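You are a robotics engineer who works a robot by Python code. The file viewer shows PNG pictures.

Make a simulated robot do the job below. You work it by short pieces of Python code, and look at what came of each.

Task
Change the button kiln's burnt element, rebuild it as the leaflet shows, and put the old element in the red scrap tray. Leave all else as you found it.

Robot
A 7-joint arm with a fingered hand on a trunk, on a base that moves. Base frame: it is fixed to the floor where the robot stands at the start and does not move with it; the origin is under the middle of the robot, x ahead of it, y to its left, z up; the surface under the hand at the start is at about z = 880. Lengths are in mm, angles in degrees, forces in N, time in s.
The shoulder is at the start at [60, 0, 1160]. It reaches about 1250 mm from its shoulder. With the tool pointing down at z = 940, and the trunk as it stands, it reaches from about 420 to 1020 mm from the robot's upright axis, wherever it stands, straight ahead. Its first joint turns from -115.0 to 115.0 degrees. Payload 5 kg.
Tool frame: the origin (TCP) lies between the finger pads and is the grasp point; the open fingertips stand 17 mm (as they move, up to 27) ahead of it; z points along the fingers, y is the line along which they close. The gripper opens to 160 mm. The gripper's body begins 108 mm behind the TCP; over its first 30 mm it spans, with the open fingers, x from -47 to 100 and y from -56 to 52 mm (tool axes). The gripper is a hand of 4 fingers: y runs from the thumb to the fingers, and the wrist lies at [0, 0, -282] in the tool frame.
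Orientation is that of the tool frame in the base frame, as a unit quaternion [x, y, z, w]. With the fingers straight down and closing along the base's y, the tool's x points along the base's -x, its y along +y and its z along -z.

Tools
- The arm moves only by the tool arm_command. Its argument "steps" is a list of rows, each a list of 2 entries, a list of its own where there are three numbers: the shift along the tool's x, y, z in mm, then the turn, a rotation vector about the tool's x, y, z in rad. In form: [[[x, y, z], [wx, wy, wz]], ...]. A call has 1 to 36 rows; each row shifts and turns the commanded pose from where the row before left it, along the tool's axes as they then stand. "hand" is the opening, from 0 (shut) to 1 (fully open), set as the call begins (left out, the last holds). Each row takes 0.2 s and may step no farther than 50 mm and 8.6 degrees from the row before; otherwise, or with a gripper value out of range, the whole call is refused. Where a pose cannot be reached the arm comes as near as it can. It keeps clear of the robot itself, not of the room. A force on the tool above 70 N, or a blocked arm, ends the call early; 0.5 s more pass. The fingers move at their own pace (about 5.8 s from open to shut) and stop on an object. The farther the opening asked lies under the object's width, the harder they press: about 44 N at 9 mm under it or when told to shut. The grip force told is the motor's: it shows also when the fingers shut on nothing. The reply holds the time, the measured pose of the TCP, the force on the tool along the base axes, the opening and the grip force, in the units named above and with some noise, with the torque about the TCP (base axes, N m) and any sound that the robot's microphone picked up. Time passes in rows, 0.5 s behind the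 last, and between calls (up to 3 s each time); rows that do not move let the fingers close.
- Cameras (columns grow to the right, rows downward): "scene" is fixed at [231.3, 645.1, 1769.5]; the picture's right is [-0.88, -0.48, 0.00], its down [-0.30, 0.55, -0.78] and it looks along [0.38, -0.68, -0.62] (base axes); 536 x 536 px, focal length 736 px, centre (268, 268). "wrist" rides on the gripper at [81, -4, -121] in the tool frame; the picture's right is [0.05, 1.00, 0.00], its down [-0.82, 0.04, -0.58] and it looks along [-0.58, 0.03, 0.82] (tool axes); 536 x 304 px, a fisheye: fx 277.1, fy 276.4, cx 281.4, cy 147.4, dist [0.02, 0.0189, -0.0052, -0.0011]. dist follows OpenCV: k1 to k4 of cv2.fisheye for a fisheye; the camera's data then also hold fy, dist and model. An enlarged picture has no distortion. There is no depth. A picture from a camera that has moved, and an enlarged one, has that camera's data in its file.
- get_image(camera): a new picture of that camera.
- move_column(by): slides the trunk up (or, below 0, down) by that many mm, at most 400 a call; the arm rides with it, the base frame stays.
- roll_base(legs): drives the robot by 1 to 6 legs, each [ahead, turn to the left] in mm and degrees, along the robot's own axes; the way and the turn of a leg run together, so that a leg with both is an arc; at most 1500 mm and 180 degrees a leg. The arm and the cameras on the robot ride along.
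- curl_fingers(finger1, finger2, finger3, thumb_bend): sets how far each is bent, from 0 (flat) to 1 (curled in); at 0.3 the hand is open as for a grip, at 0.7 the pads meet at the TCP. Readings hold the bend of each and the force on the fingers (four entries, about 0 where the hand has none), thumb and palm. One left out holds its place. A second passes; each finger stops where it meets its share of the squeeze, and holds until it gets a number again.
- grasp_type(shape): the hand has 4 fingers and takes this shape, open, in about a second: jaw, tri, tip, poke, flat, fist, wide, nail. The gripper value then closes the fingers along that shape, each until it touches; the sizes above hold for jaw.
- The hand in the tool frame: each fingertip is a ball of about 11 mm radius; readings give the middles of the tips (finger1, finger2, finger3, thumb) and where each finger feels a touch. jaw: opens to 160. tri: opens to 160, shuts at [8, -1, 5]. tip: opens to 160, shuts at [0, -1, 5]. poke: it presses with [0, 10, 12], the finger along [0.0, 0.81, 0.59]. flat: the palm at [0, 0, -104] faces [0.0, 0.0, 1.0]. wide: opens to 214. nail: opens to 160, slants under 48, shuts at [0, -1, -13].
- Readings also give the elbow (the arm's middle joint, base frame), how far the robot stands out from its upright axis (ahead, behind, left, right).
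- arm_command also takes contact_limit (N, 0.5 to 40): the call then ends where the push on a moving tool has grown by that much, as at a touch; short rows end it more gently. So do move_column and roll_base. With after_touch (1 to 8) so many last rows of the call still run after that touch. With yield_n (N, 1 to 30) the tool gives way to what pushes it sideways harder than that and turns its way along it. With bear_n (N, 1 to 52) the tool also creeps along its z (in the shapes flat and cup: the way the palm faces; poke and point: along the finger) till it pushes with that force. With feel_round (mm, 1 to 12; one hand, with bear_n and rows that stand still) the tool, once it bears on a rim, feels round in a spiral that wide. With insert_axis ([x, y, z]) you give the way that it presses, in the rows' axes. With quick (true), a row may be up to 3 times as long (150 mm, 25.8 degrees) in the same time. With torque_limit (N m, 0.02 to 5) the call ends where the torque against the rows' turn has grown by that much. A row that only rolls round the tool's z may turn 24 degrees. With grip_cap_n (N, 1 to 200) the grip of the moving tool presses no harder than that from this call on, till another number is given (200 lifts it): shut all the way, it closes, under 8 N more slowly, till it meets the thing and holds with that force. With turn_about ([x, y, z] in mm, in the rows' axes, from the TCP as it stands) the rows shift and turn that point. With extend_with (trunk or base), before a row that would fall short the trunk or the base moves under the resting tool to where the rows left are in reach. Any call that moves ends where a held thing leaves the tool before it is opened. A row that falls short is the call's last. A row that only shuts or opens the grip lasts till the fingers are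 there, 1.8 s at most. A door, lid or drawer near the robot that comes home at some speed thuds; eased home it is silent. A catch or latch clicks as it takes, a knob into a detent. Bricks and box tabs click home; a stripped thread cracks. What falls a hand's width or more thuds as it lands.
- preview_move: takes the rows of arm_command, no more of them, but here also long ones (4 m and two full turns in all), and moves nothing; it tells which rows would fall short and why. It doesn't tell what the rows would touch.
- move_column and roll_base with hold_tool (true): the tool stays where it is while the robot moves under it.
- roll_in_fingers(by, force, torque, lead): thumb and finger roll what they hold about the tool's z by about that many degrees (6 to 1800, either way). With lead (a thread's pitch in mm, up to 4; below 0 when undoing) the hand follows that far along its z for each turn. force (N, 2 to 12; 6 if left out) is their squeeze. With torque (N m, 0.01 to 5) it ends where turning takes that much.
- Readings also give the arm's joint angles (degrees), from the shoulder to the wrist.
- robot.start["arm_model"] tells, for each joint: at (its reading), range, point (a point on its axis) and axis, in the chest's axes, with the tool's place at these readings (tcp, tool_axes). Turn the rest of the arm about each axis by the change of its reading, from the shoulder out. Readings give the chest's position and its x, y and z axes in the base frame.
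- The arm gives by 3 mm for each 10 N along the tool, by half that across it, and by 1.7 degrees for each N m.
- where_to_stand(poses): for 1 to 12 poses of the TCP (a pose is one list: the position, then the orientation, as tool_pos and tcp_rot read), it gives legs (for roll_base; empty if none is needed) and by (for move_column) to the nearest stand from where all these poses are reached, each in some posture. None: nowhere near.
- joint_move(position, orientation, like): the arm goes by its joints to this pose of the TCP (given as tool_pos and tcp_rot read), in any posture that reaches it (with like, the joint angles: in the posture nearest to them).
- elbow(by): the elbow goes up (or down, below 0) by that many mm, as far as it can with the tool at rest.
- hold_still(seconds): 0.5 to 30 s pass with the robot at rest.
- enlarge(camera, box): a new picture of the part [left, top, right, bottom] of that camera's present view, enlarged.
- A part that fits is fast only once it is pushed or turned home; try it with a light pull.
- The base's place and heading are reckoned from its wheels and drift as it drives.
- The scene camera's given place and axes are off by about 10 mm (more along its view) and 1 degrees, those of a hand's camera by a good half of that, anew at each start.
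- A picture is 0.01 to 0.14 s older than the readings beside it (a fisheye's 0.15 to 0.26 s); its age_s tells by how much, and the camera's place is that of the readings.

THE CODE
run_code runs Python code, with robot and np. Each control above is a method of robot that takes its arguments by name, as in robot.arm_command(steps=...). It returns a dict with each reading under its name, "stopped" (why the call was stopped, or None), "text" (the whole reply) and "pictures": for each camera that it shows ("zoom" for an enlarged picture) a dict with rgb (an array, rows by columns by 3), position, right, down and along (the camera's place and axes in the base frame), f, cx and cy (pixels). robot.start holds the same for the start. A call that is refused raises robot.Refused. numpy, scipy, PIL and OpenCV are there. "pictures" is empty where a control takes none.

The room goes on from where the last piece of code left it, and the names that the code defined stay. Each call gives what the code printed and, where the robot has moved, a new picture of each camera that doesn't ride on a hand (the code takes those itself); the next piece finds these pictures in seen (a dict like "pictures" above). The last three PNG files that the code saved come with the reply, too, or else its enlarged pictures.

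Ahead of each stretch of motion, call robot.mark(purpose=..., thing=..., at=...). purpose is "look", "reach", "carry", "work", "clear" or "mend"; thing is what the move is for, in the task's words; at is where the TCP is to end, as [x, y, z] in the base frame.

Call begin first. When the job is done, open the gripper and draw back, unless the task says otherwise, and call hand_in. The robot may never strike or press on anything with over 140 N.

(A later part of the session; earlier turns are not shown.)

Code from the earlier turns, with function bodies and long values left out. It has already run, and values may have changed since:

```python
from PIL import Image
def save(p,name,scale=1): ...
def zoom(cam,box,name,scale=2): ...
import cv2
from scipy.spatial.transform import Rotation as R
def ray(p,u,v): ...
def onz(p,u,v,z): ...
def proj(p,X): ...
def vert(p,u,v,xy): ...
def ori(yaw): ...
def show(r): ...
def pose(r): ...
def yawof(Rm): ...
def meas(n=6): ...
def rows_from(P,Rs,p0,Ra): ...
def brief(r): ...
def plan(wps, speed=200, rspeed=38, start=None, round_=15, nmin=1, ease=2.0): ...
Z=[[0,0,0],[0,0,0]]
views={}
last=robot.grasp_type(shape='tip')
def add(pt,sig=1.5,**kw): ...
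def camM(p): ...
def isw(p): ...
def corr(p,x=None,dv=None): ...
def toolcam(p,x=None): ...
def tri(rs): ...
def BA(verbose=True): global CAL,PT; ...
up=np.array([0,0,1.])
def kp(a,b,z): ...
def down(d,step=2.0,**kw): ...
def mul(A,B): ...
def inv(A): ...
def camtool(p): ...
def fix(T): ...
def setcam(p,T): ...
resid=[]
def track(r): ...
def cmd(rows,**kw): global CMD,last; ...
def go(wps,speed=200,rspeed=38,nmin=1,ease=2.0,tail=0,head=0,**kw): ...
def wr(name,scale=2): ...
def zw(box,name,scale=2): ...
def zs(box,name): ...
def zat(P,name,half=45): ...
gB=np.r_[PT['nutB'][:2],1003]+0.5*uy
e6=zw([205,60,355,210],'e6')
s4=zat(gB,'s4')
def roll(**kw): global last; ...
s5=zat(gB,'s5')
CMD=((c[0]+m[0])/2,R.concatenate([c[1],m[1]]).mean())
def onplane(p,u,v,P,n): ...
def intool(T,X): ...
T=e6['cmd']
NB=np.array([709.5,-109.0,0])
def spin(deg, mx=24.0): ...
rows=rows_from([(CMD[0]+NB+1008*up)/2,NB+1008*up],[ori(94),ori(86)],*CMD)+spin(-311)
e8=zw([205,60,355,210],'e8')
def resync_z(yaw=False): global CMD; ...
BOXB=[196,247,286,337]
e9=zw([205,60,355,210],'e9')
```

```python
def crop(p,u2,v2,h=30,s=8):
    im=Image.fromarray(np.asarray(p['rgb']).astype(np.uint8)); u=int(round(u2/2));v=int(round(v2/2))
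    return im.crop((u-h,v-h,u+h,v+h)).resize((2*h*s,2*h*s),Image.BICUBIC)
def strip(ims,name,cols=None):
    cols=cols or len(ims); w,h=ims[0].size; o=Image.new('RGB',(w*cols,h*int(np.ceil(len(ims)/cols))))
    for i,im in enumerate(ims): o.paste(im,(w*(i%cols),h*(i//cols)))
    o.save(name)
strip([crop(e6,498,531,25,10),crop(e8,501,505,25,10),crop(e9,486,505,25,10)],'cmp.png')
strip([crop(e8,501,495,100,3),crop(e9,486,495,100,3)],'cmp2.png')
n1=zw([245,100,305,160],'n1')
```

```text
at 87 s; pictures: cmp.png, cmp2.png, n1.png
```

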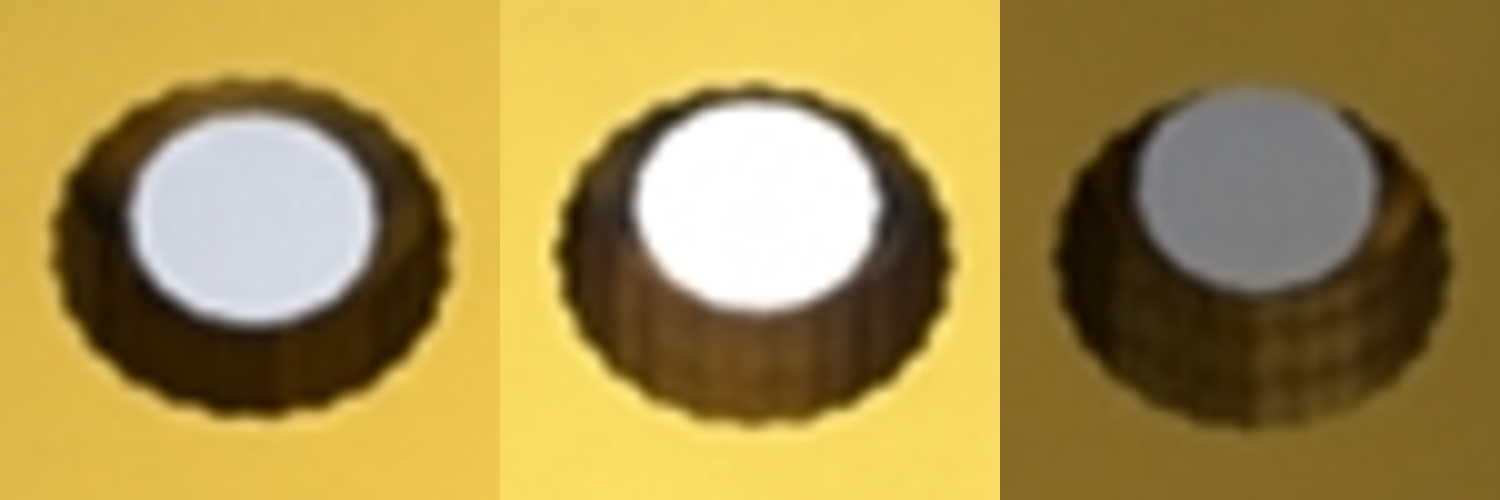

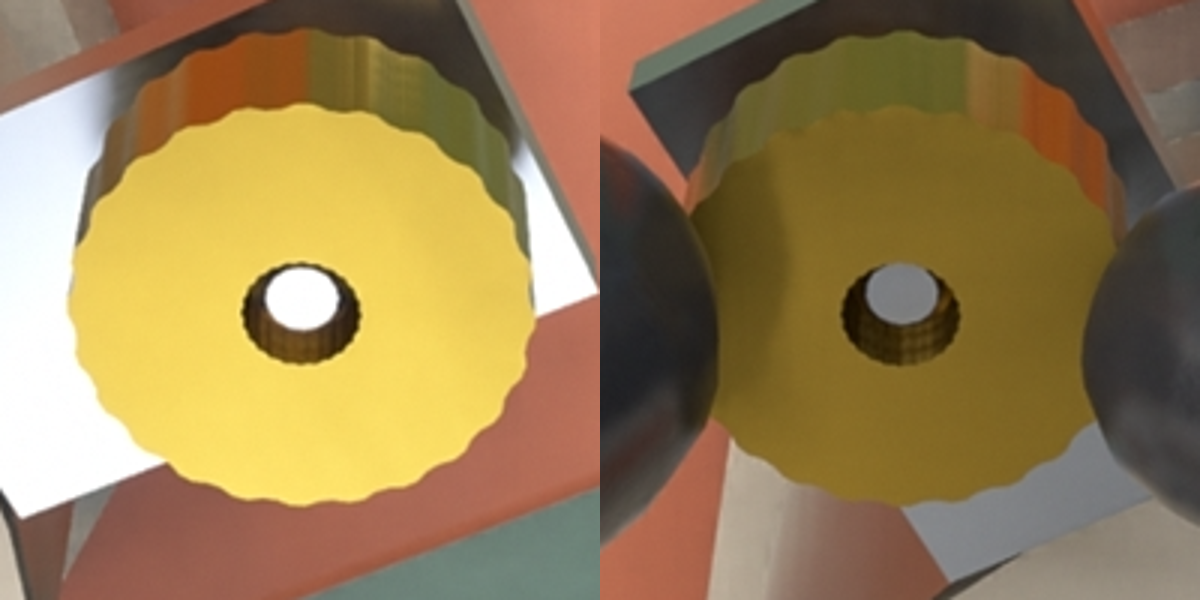

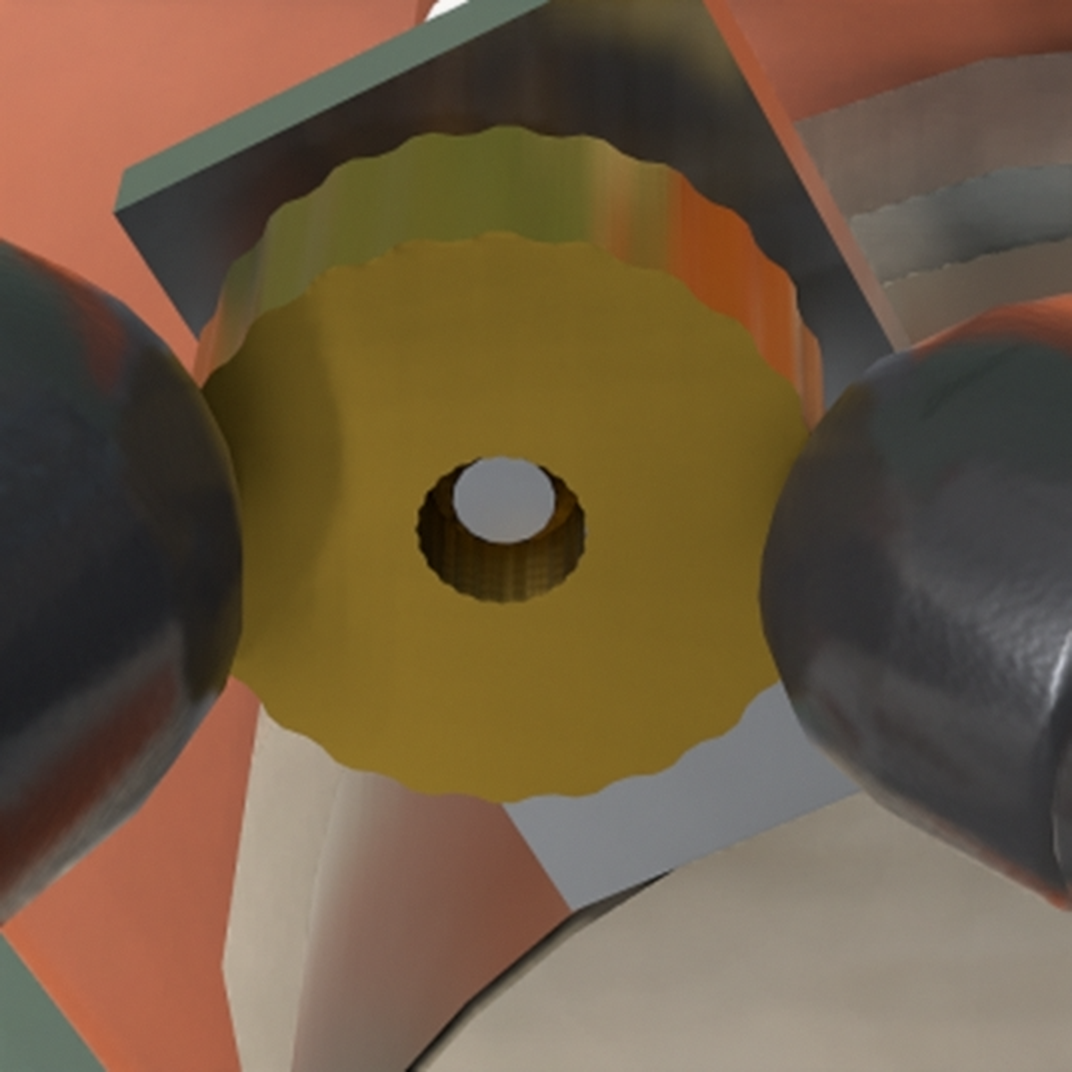

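```python
import io,contextlib
def helix(deg,dz,mx=22,dxy=None):
    rows=spin(deg,mx); tot=sum(r[1][2] for r in rows); T=CMD; d=np.array([0,0,dz],float)
    if dxy is not None: d[:2]=dxy
    for r in rows:
        r[0]=[float(x) for x in T[1].inv().apply(d*r[1][2]/tot)]
        T=mul(T,(np.array(r[0]),R.from_rotvec(r[1])))
    return rows
def q(f,*a,**k):
    b=io.StringIO()
    with contextlib.redirect_stdout(b): r=f(*a,**k)
    ex={k_:v for k_,v in r.items() if k_ in('sound','sounds','heard')}
    print('t',r['t'],'z %.1f yaw %.0f'%(CMD[0][2],yawof(CMD[1])[0]),'e',resid[-1][:3],'F',r.get('mean force',r['contact_force']),'Tz',r['wrist_torque'][2],'w',r['grip_width'],'gf',r['grasp_force'],'stop',r['stopped'],[l for l in r['text'].split('\n') if 'sound' in l or 'heard' in l])
    return r
def undo(n,back=-300,fw=300,ztop=None,name='u'):
    # ztop: height of the nut's top now
    ims=[]
    for i in range(n):
        z0=max(1007.8,ztop+1.5)
        r=q(cmd,[Z]+helix(back if i==0 else -fw,z0-CMD[0][2],24),hand=0.21,quick=True)
        if r['stopped']: break
        r=q(cmd,[Z]+helix(fw,fw/360+1.2,21)+[Z,Z],hand=0.11,grip_cap_n=9,quick=True)
        ztop+=fw/360
        p=zw([225,80,335,190],name); ims.append(Image.fromarray(p['rgb']))
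        F=r.get('mean force',r['contact_force'])
        if r['stopped'] or F[2]>-1.2 or np.hypot(*F[:2])>5: break
    strip(ims,'strokes.png',min(3,len(ims)))
    return ztop
ztB=undo(2,back=-290,ztop=1003.6); print(ztB)
s8=zs(BOXB,'s8')
```

```text
t 91.6 z 1007.8 yaw 115 e [-0.7  1.5  0.8] F [0.0, -0.5, 0.3] Tz -0.03 w 33.4 gf 0.0 stop None []
t 96.5 z 1009.8 yaw 55 e [-0.9   0.1   1.47] F [-2.11, 0.99, 2.85] Tz 0.01 w 21.9 gf 4.4 stop None []
1004.4333333333334
at 97 s; pictures: scene, u.png, strokes.png, s8.png
```

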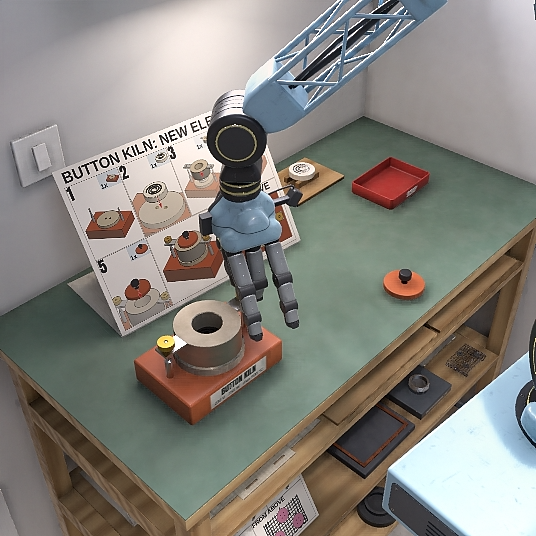

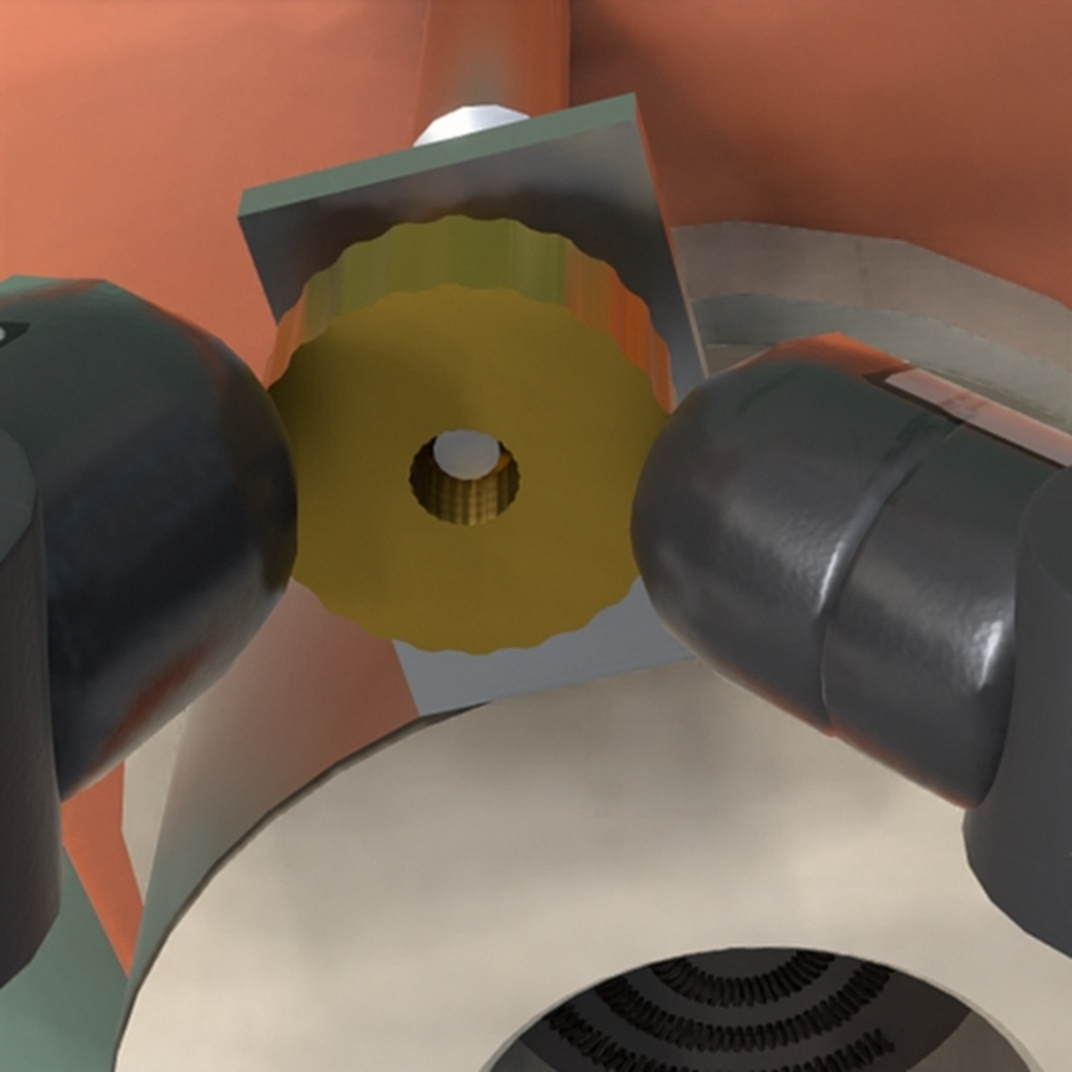

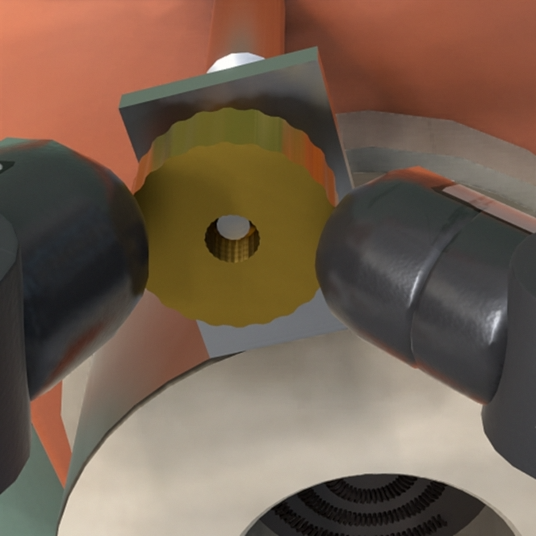

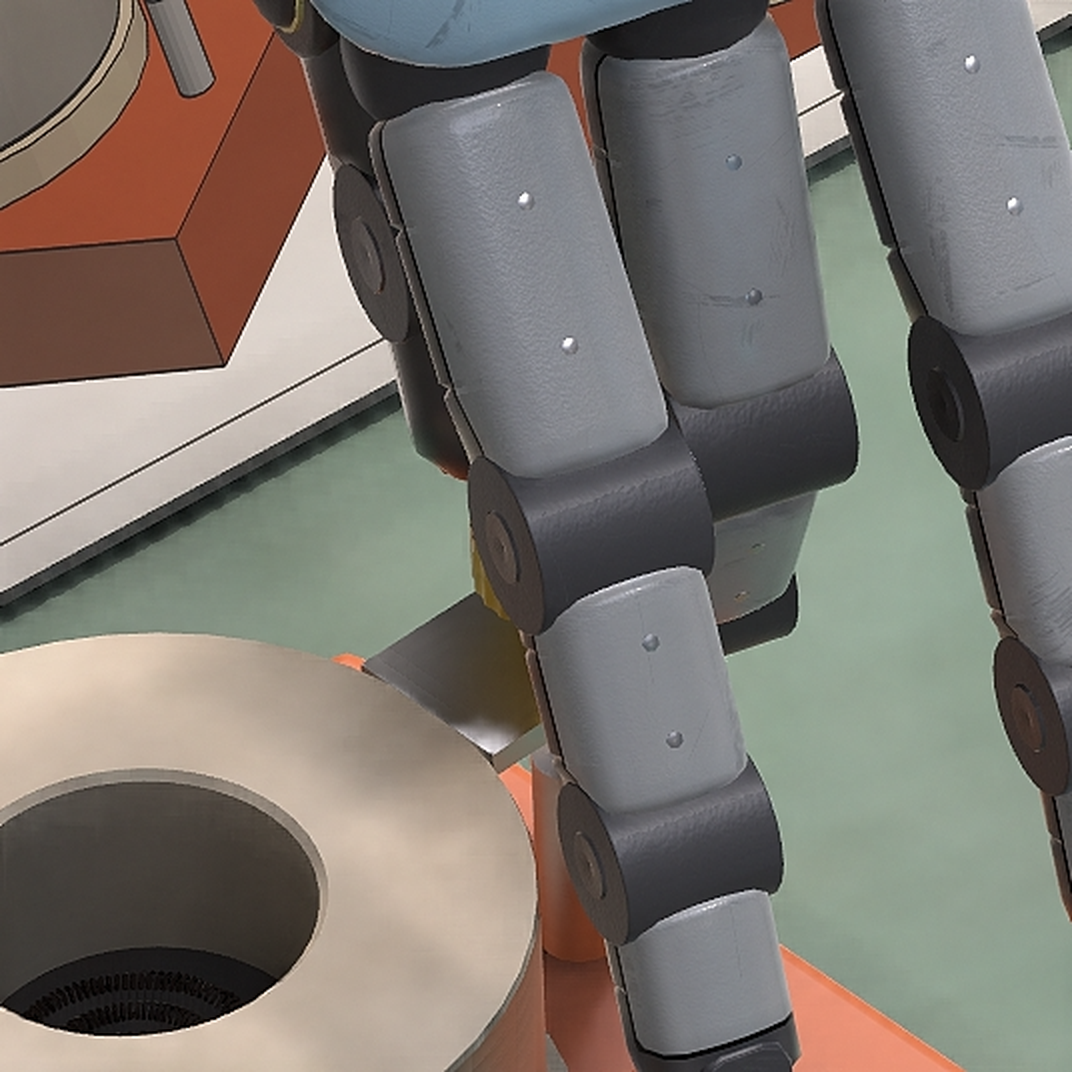

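```python
def stroke(z0,lift,back=-300,fw=300,name='u',dxy=None,cap=9):
    r=q(cmd,[Z]+helix(back,z0-CMD[0][2],24,dxy),hand=0.21,quick=True)
    p0=zw([240,95,310,165],name+'0')
    assert not r['stopped']
    r=q(cmd,[Z]+helix(fw,lift,21)+[Z,Z],hand=0.1,grip_cap_n=cap,quick=True)
    print('     tips',r['fingertips'][1],r['fingertips'][3],r['finger forces'])
    p=zw([240,95,310,165],name+'1')
    return [Image.fromarray(p0['rgb']),Image.fromarray(p['rgb'])]
ims=stroke(1007.3,0.8); ztB+=0.83
import os
def only(*keep):
    for f in os.listdir('.'):
        if f.endswith('.png') and f[:-4] in views and f[:-4] not in keep: os.remove(f)
strip(ims,'strokes.png',2); only()
```

```text
t 101.4 z 1007.3 yaw 115 e [ 0.8  0.1 -0.9] F [-0.2, -0.6, 0.9] Tz 0.0 w 33.8 gf 0.1 stop None []
t 106.2 z 1008.1 yaw 55 e [-0.9  0.1 -0.1] F [-1.19, 0.66, -0.17] Tz -0.06 w 20.5 gf 9.2 stop None []
     tips [-0.8, 19.9, 5.9] [0.4, -22.9, 2.8] [0.1, 8.3, 0.0, 0.1, 7.4, 0.0]
at 106 s; pictures: scene, strokes.png
```

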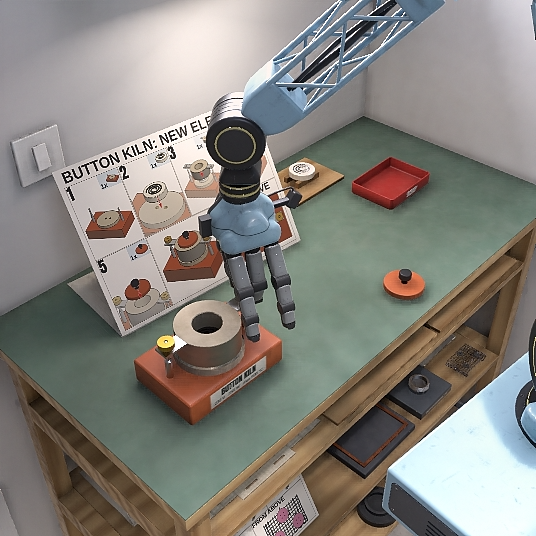

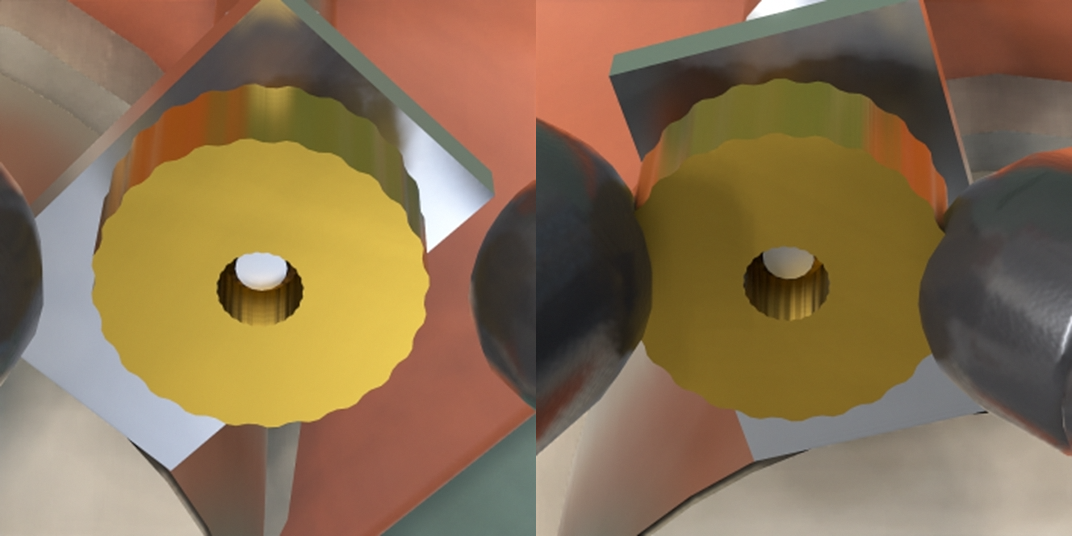

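```python
def strokes(n,zt,cap=9):
    ims=[]
    for i in range(n):
        ims+=stroke(max(1007.3,zt+0.3),2.1,cap=cap); zt+=0.83
        F=last['mean force']
        if last['stopped'] or F[2]>-1.1 or np.hypot(*F[:2])>5: break
    strip(ims[-4:],'strokes.png',2); only(); print('top',zt); return zt
ztB=strokes(3,ztB)
```

```text
t 110.9 z 1007.3 yaw 115 e [1.8 0.4 0.7] F [0.0, -0.3, 0.2] Tz -0.02 w 32.3 gf 0.1 stop None []
t 115.5 z 1009.4 yaw 55 e [ 0.3  0.3 -0.5] F [-0.72, -0.53, -0.34] Tz -0.03 w 21.4 gf 8.4 stop None []
     tips [0.5, 20.0, 5.7] [-0.4, -23.8, 3.9] [0.0, 7.5, 0.1, 0.0, 7.1, 0.0]
top 1006.0933333333335
at 116 s; pictures: scene, strokes.png
```

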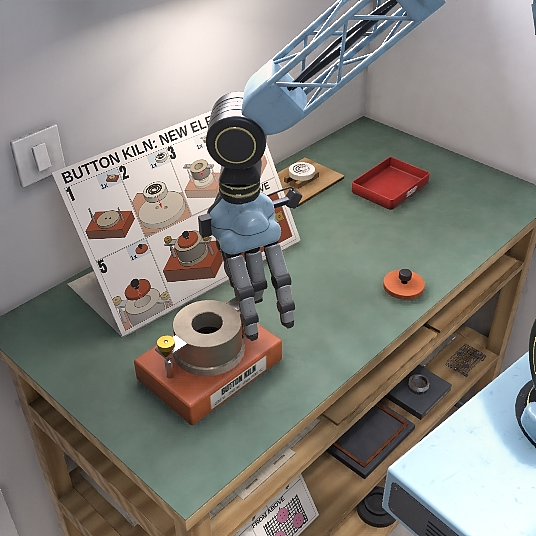

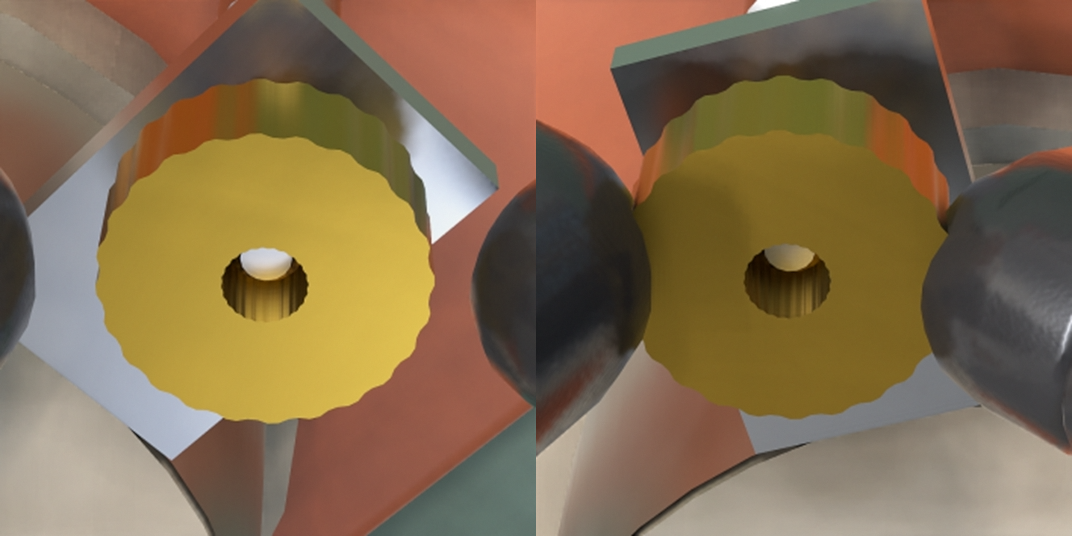

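```python
def edges(rgb):
    a=cv2.GaussianBlur(np.asarray(rgb).astype(np.float32),(0,0),1.0)
    g=np.sqrt((cv2.Sobel(a,cv2.CV_32F,1,0)**2+cv2.Sobel(a,cv2.CV_32F,0,1)**2).sum(2)); return np.sqrt(g)
def match(ref,img,box,m=40):
    l,t,r_,b=box; A=edges(ref)[t:b,l:r_]; L,T=max(0,l-m),max(0,t-m)
    S=cv2.matchTemplate(edges(img)[T:b+m,L:r_+m],A,cv2.TM_CCOEFF_NORMED)
    y,x=np.unravel_index(S.argmax(),S.shape); d=np.array([x+L-l,y+T-t],float)
    if 0<x<S.shape[1]-1 and 0<y<S.shape[0]-1:
        d+=[0.5*(S[y,x-1]-S[y,x+1])/(S[y,x-1]-2*S[y,x]+S[y,x+1]),0.5*(S[y-1,x]-S[y+1,x])/(S[y-1,x]-2*S[y,x]+S[y+1,x])]
    return d,S.max()
def strokes(n,zt,earbox,nutbox=(195,232,310,332),cap=9):
    ims=[]
    for i in range(n):
        prev=views['u1']['rgb']
        ims+=stroke(max(1007.3,zt+0.3),2.1,cap=cap)
        de,se=match(prev,views['u1']['rgb'],earbox); dn,sn=match(prev,views['u1']['rgb'],nutbox)
        earbox=[int(x) for x in np.maximum(0,np.round(np.array(earbox)+np.tile(de,2)))]; nutbox=[int(x) for x in np.round(np.array(nutbox)+np.tile(dn,2))]
        rise=dn[1]/7.0-de[1]/5.7; zt+=0.83
        print('   rise %.2f'%rise,de,dn,se,sn)
        F=last['mean force']
        if last['stopped'] or not 0.5<rise<1.2 or np.hypot(*F[:2])>5: break
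    strip(ims[-4:],'strokes.png',2); only(); print('top',zt,earbox,nutbox); return zt
ztB=strokes(4,ztB,(55,30,125,100))
```

```text
t 120.4 z 1007.3 yaw 115 e [ 0.5  0.1 -1.1] F [1.1, 0.1, 0.3] Tz 0.0 w 33.7 gf 0.1 stop None []
t 125.2 z 1009.4 yaw 55 e [-0.2  0.7 -2.1] F [-0.64, -0.9, 0.47] Tz 0.01 w 22.5 gf 9.1 stop None []
     tips [0.1, 20.0, 6.1] [0.0, -23.5, 3.7] [0.0, 7.7, 0.0, 0.1, 7.6, 0.0]
   rise 2.36 [0.94 5.02] [ 0.3 22.7] 0.99210835 0.62875557
top 1006.9233333333335 [56, 35, 126, 105] [195, 255, 310, 355]
at 125 s; pictures: scene, strokes.png
```

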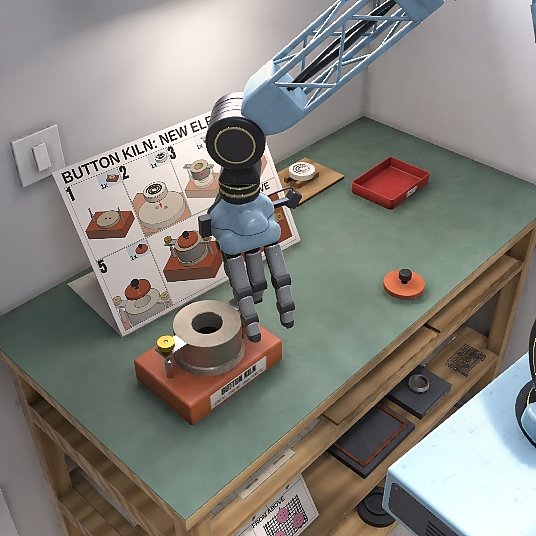

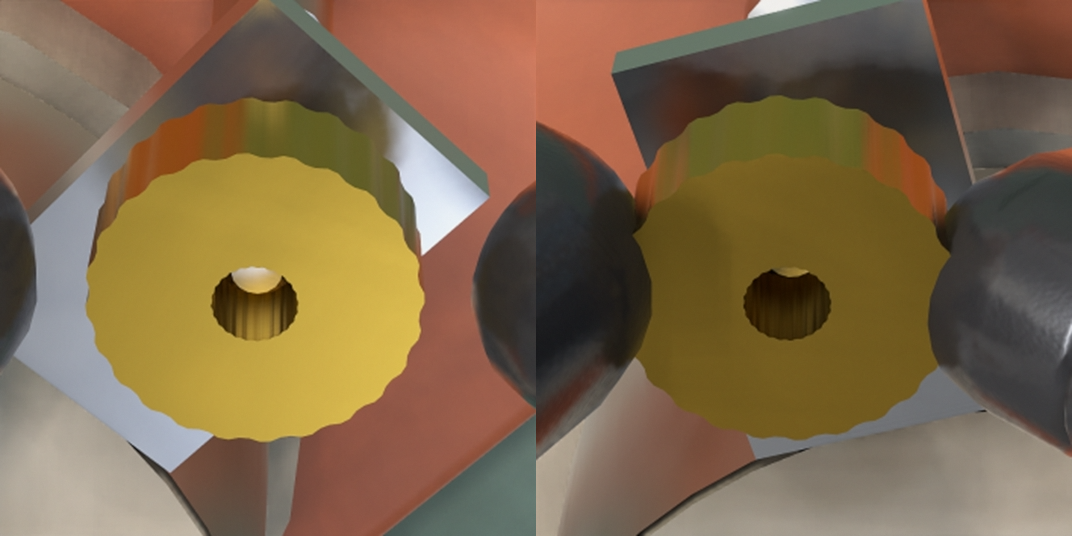

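```python
offB=CMD; refB=views['u1']
nB_park=kp(-250,-125,901)
robot.mark(purpose='carry',thing='brass nut (right)',at=nB_park.tolist())
down(-12,4,contact_limit=4)
if not last['stopped'] and last['grip_width']>18:
    p0=CMD[0]
    go([(p0+20*up,55,120),(kp(-200,-100,1010),55),(nB_park+40*up,55),(nB_park+9*up,55,80)],speed=180)
zw([205,60,355,210],'e10'); zat(CMD[0],'s9')
```

```text
t 126.2 pos [ 709.7 -107.7 1021.3] ypr [55.03 -0.05 -0.15] F [0.0, 1.1, -0.1] T [0.05, -0.01, 0.0] w 22.5 gf 9.2 stop None
    finger forces: [0.0, 7.8, 0.0, 0.0, 7.6, 0.1]
    fingertips: [[29.2, 93.7, 4.8], [0.1, 20.0, 6.1], [-30.2, 104.5, 1.7], [0.0, -23.5, 3.7]]
    touch: [-, [-0.4, 12.1, 5.6], -, [0.4, -13.0, 4.2]]
    joints allow a turn about the tool's z of: [360.0, -80.0]
   CMD [ 709.5 -109.  1021.4] [55.  0.  0.] meas-cmd [ 0.2   1.3  -0.1  -0.05 -0.15  0.03]
t 129.1 pos [ 549.1 -245.1  908.3] ypr [55.13  0.2   0.11] F [0.6, 0.7, -0.7] T [0.04, 0.0, -0.01] w 22.5 gf 8.0 stop None
    finger forces: [0.1, 7.6, 0.0, 0.0, 7.5, 0.0]
    fingertips: [[29.2, 93.7, 4.8], [0.1, 20.0, 6.1], [-30.2, 104.5, 1.7], [0.0, -23.5, 3.7]]
    touch: [-, [0.1, 12.5, 5.9], -, [0.2, -13.0, 4.3]]
    joints allow a turn about the tool's z of: [360.0, -60.0]
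   CMD [ 549.34 -243.79  910.  ] [55.  0.  0.] meas-cmd [-0.24 -1.31 -1.7  -0.11  0.2   0.13]
at 129 s; pictures: scene, e10.png, s9.png
```

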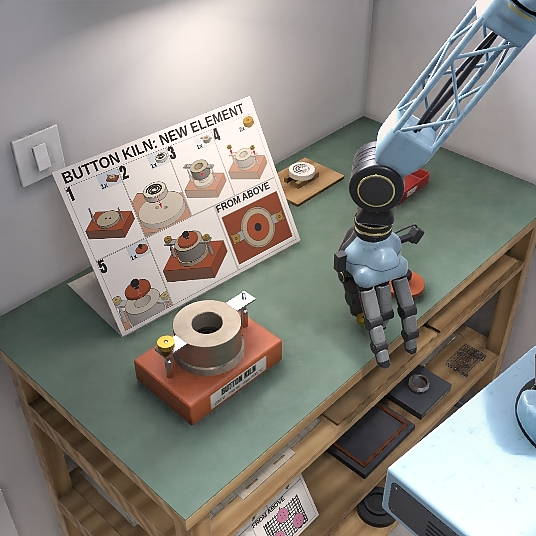

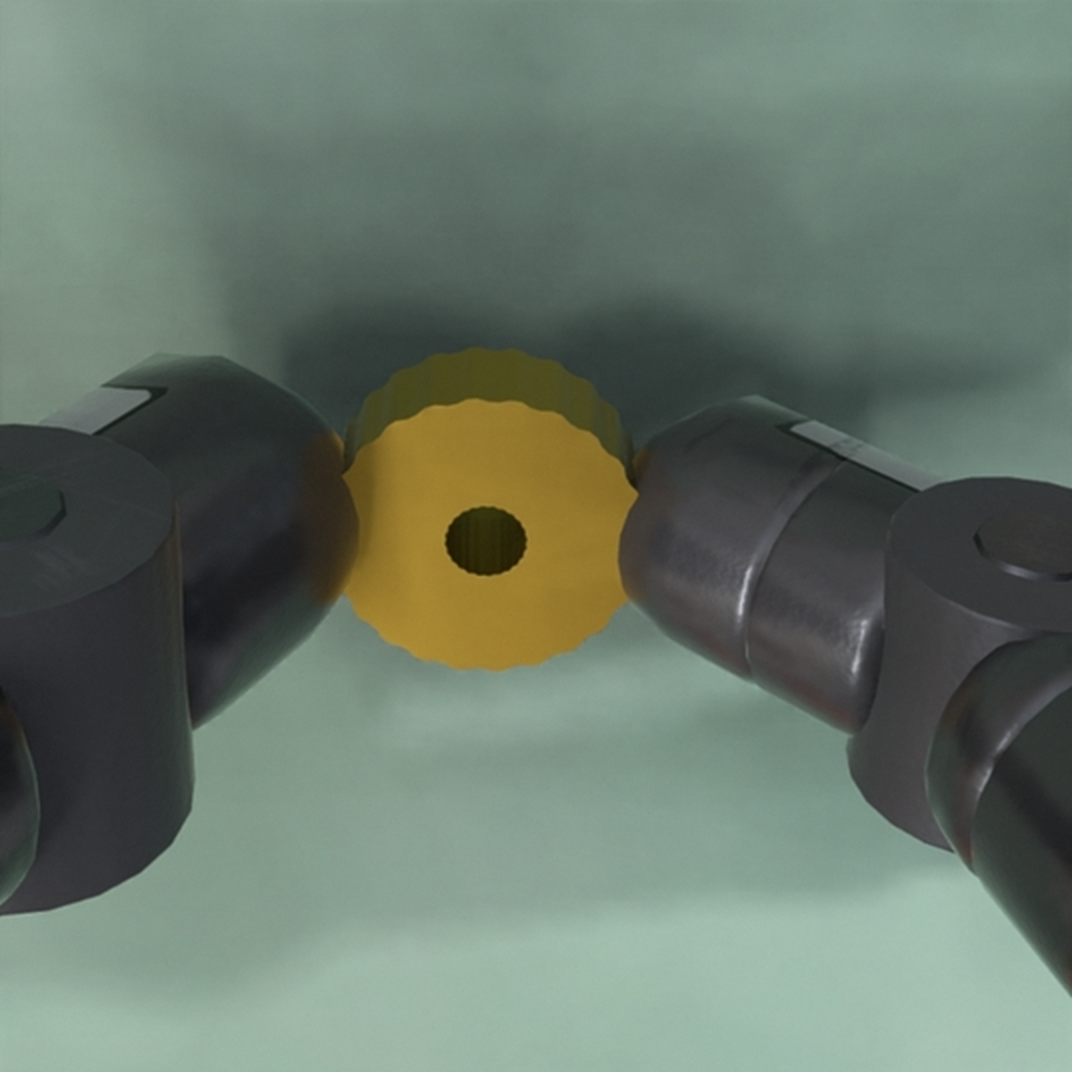

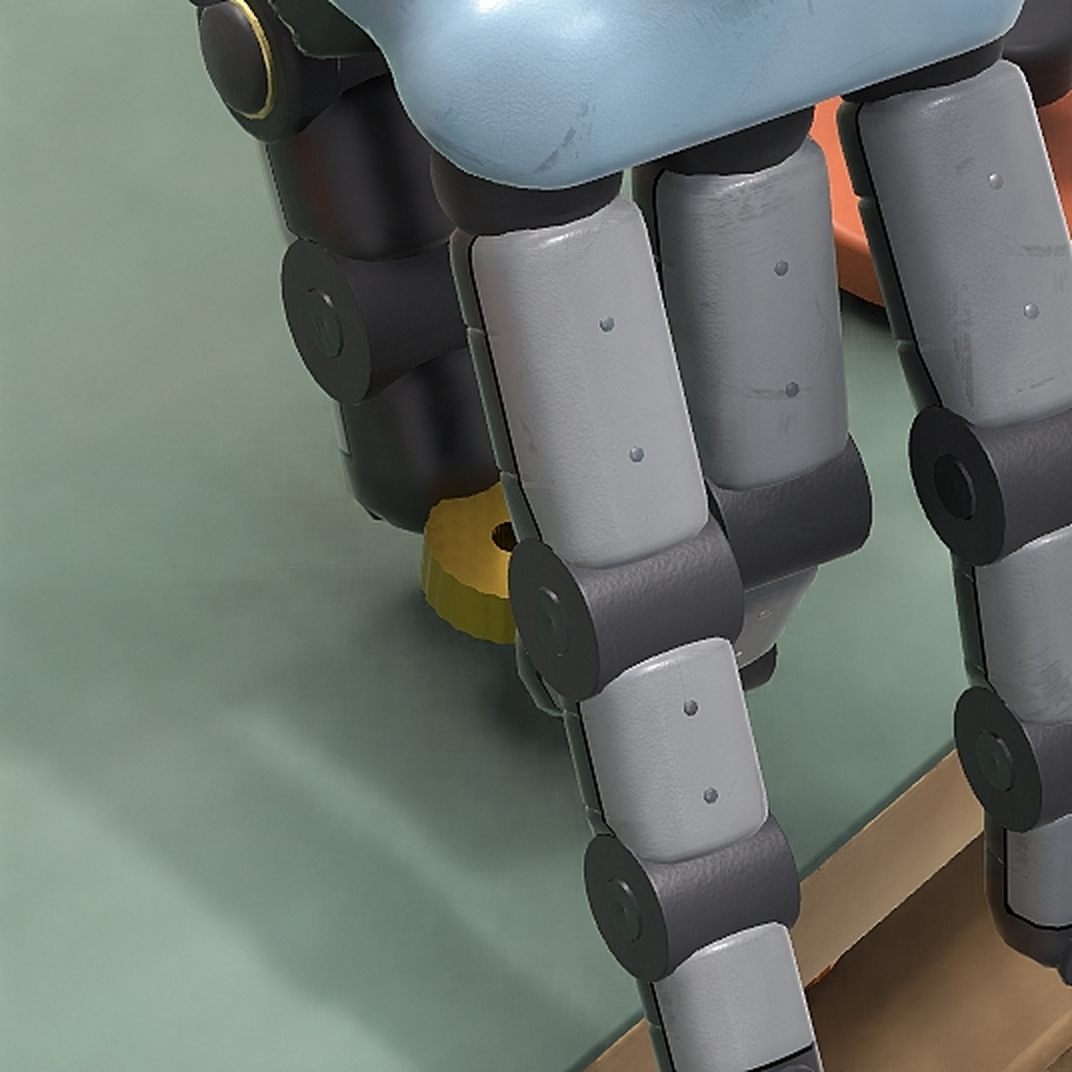

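```python
down(15,1.5,contact_limit=2)
if last['stopped']:
    robot.mark(purpose='clear',thing='brass nut (right)',at=CMD[0].tolist())
    cmd([Z],hand=0.25)
nB_park=CMD
zw([205,60,355,210],'e11'); zs([120,265,290,435],'zk3')
```

```text
t 131.5 pos [ 550.  -243.8  897.9] ypr [55.03  0.25  0.26] F [-0.8, 0.3, 1.4] T [0.0, -0.02, 0.0] w 22.8 gf 8.9 stop stopped in row 9: the force on the tool changed by as much as was asked; the commanded pose now lies on the row's line, as far along as the tool got
    finger forces: [0.0, 8.2, 0.0, 0.0, 8.9, 0.1]
    fingertips: [[29.2, 93.7, 4.8], [0.1, 20.0, 6.1], [-29.9, 105.0, 0.3], [0.0, -23.5, 3.7]]
    touch: [-, [1.0, 11.2, 6.9], -, [-0.7, -13.5, 5.3]]
    joints allow a turn about the tool's z of: [360.0, -60.0]
    stopped in row 9: the force on the tool changed by as much as was asked; the commanded pose now lies on the row's line, as far along as the tool got
   cam-cmd [-0.78 -0.02  0.04]
   CMD [ 549.34 -243.79  897.94] [55.  0.  0.] meas-cmd [ 0.66 -0.01 -0.04 -0.06  0.36  0.03]
t 133.7 pos [ 550.1 -243.4  899.5] ypr [55.03  0.25  0.26] F [0.2, 1.0, 0.9] T [0.02, -0.04, 0.03] w 38.0 gf 0.1 stop None
    mean force: [-0.03, 0.08, 0.63]
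    finger forces: [0.0, 0.0, 0.0, 0.0, 1.5, 0.0]
    fingertips: [[30.0, 122.1, -12.3], [-0.4, 28.3, 6.2], [-30.1, 121.8, -11.4], [0.2, -31.1, 3.4]]
    touch: [-, -, -, [-3.9, -34.2, 18.0]]
    joints allow a turn about the tool's z of: [360.0, -60.0]
   CMD [ 549.34 -243.79  897.94] [55.  0.  0.] meas-cmd [ 0.76  0.39  1.56 -0.06  0.36  0.03]
at 134 s; pictures: scene, e11.png, zk3.png
```

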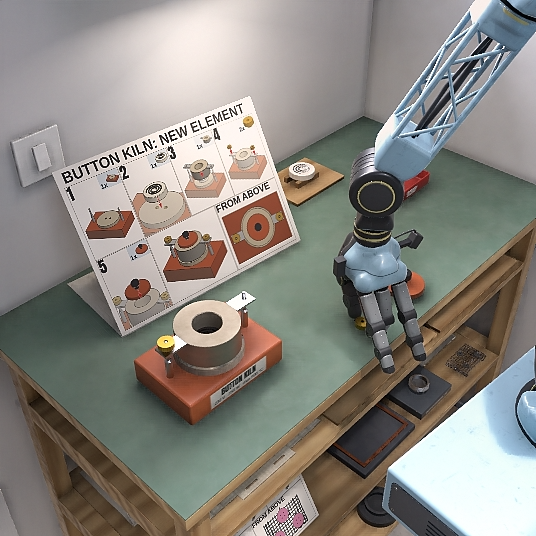

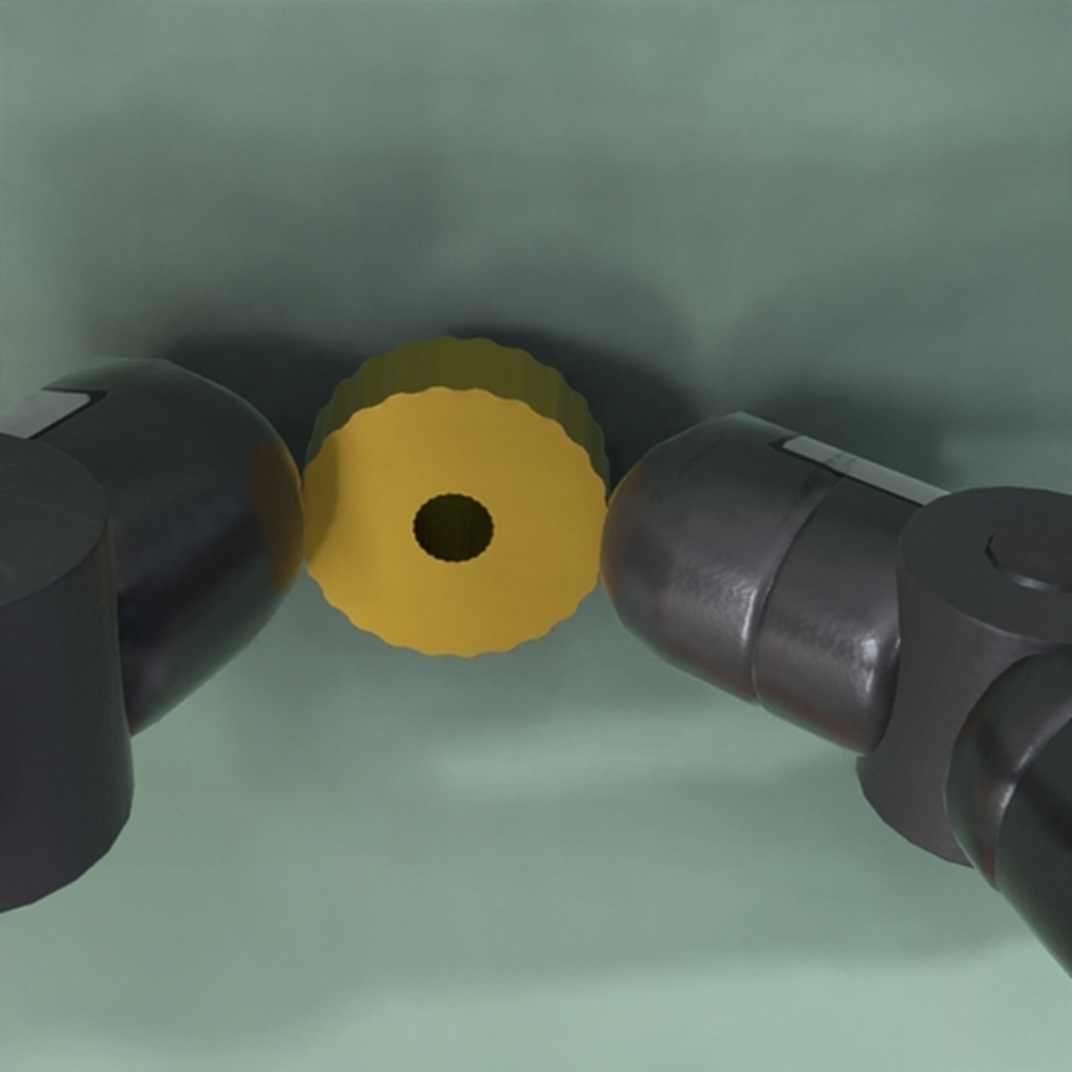

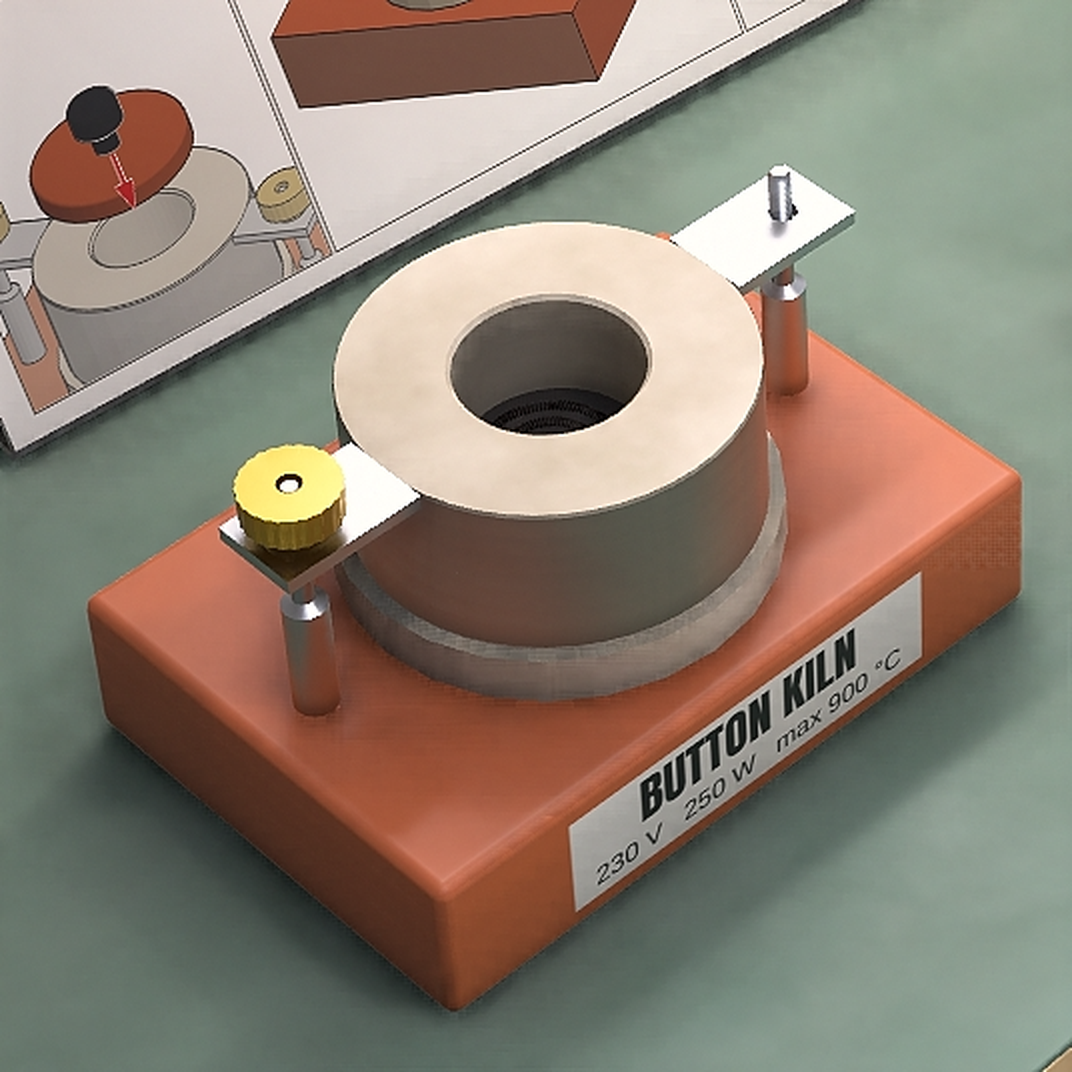

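```python
NA=np.r_[PT['nutA2'][:2],0]
robot.mark(purpose='reach',thing='brass nut (left)',at=(NA+1007.3*up).tolist())
p0=CMD[0]; d=NA-np.r_[p0[:2],0]; b=np.r_[p0[:2],0]
go([(p0+25*up,55,80),(b+0.08*d+1020*up,-15),(b+0.5*d+1055*up,-120),(b+0.95*d+1045*up,-225),(NA+1025*up,-245,100),(NA+1007.3*up,-245,50)],speed=200,rspeed=95,hand=0.25,quick=True)
print(last['joint angles'])
e12=zw([205,60,355,210],'e12'); print(proj(corr(e12),PT['nutA2'])*2)
BOXA=[120,298,210,388]; zs(BOXA,'s10'); zat(nB_park[0],'s11')
```

```text
t 139.0 pos [ 752.6   45.6 1005.2] ypr [114.75  -0.03   0.16] F [0.4, -0.6, -0.1] T [0.04, 0.0, -0.02] w 41.0 gf 0.0 stop None
    finger forces: [0.0, 0.1, 0.0, 0.0, 0.0, 0.1]
    fingertips: [[30.0, 122.1, -12.3], [0.7, 31.6, 5.9], [-30.1, 121.8, -11.4], [0.0, -32.9, 3.5]]
    joints allow a turn about the tool's z of: [60.0, -360.0]
   CMD [ 752.45   43.52 1007.3 ] [115.   0.   0.] meas-cmd [ 0.15  2.08 -2.1  -0.04  0.16 -0.25]
[-22.9, 23.3, 7.0, 115.1, -4.2, 42.0, 167.7]
[[500.98 502.2 ]]
at 139 s; pictures: scene, e12.png, s10.png, s11.png
```

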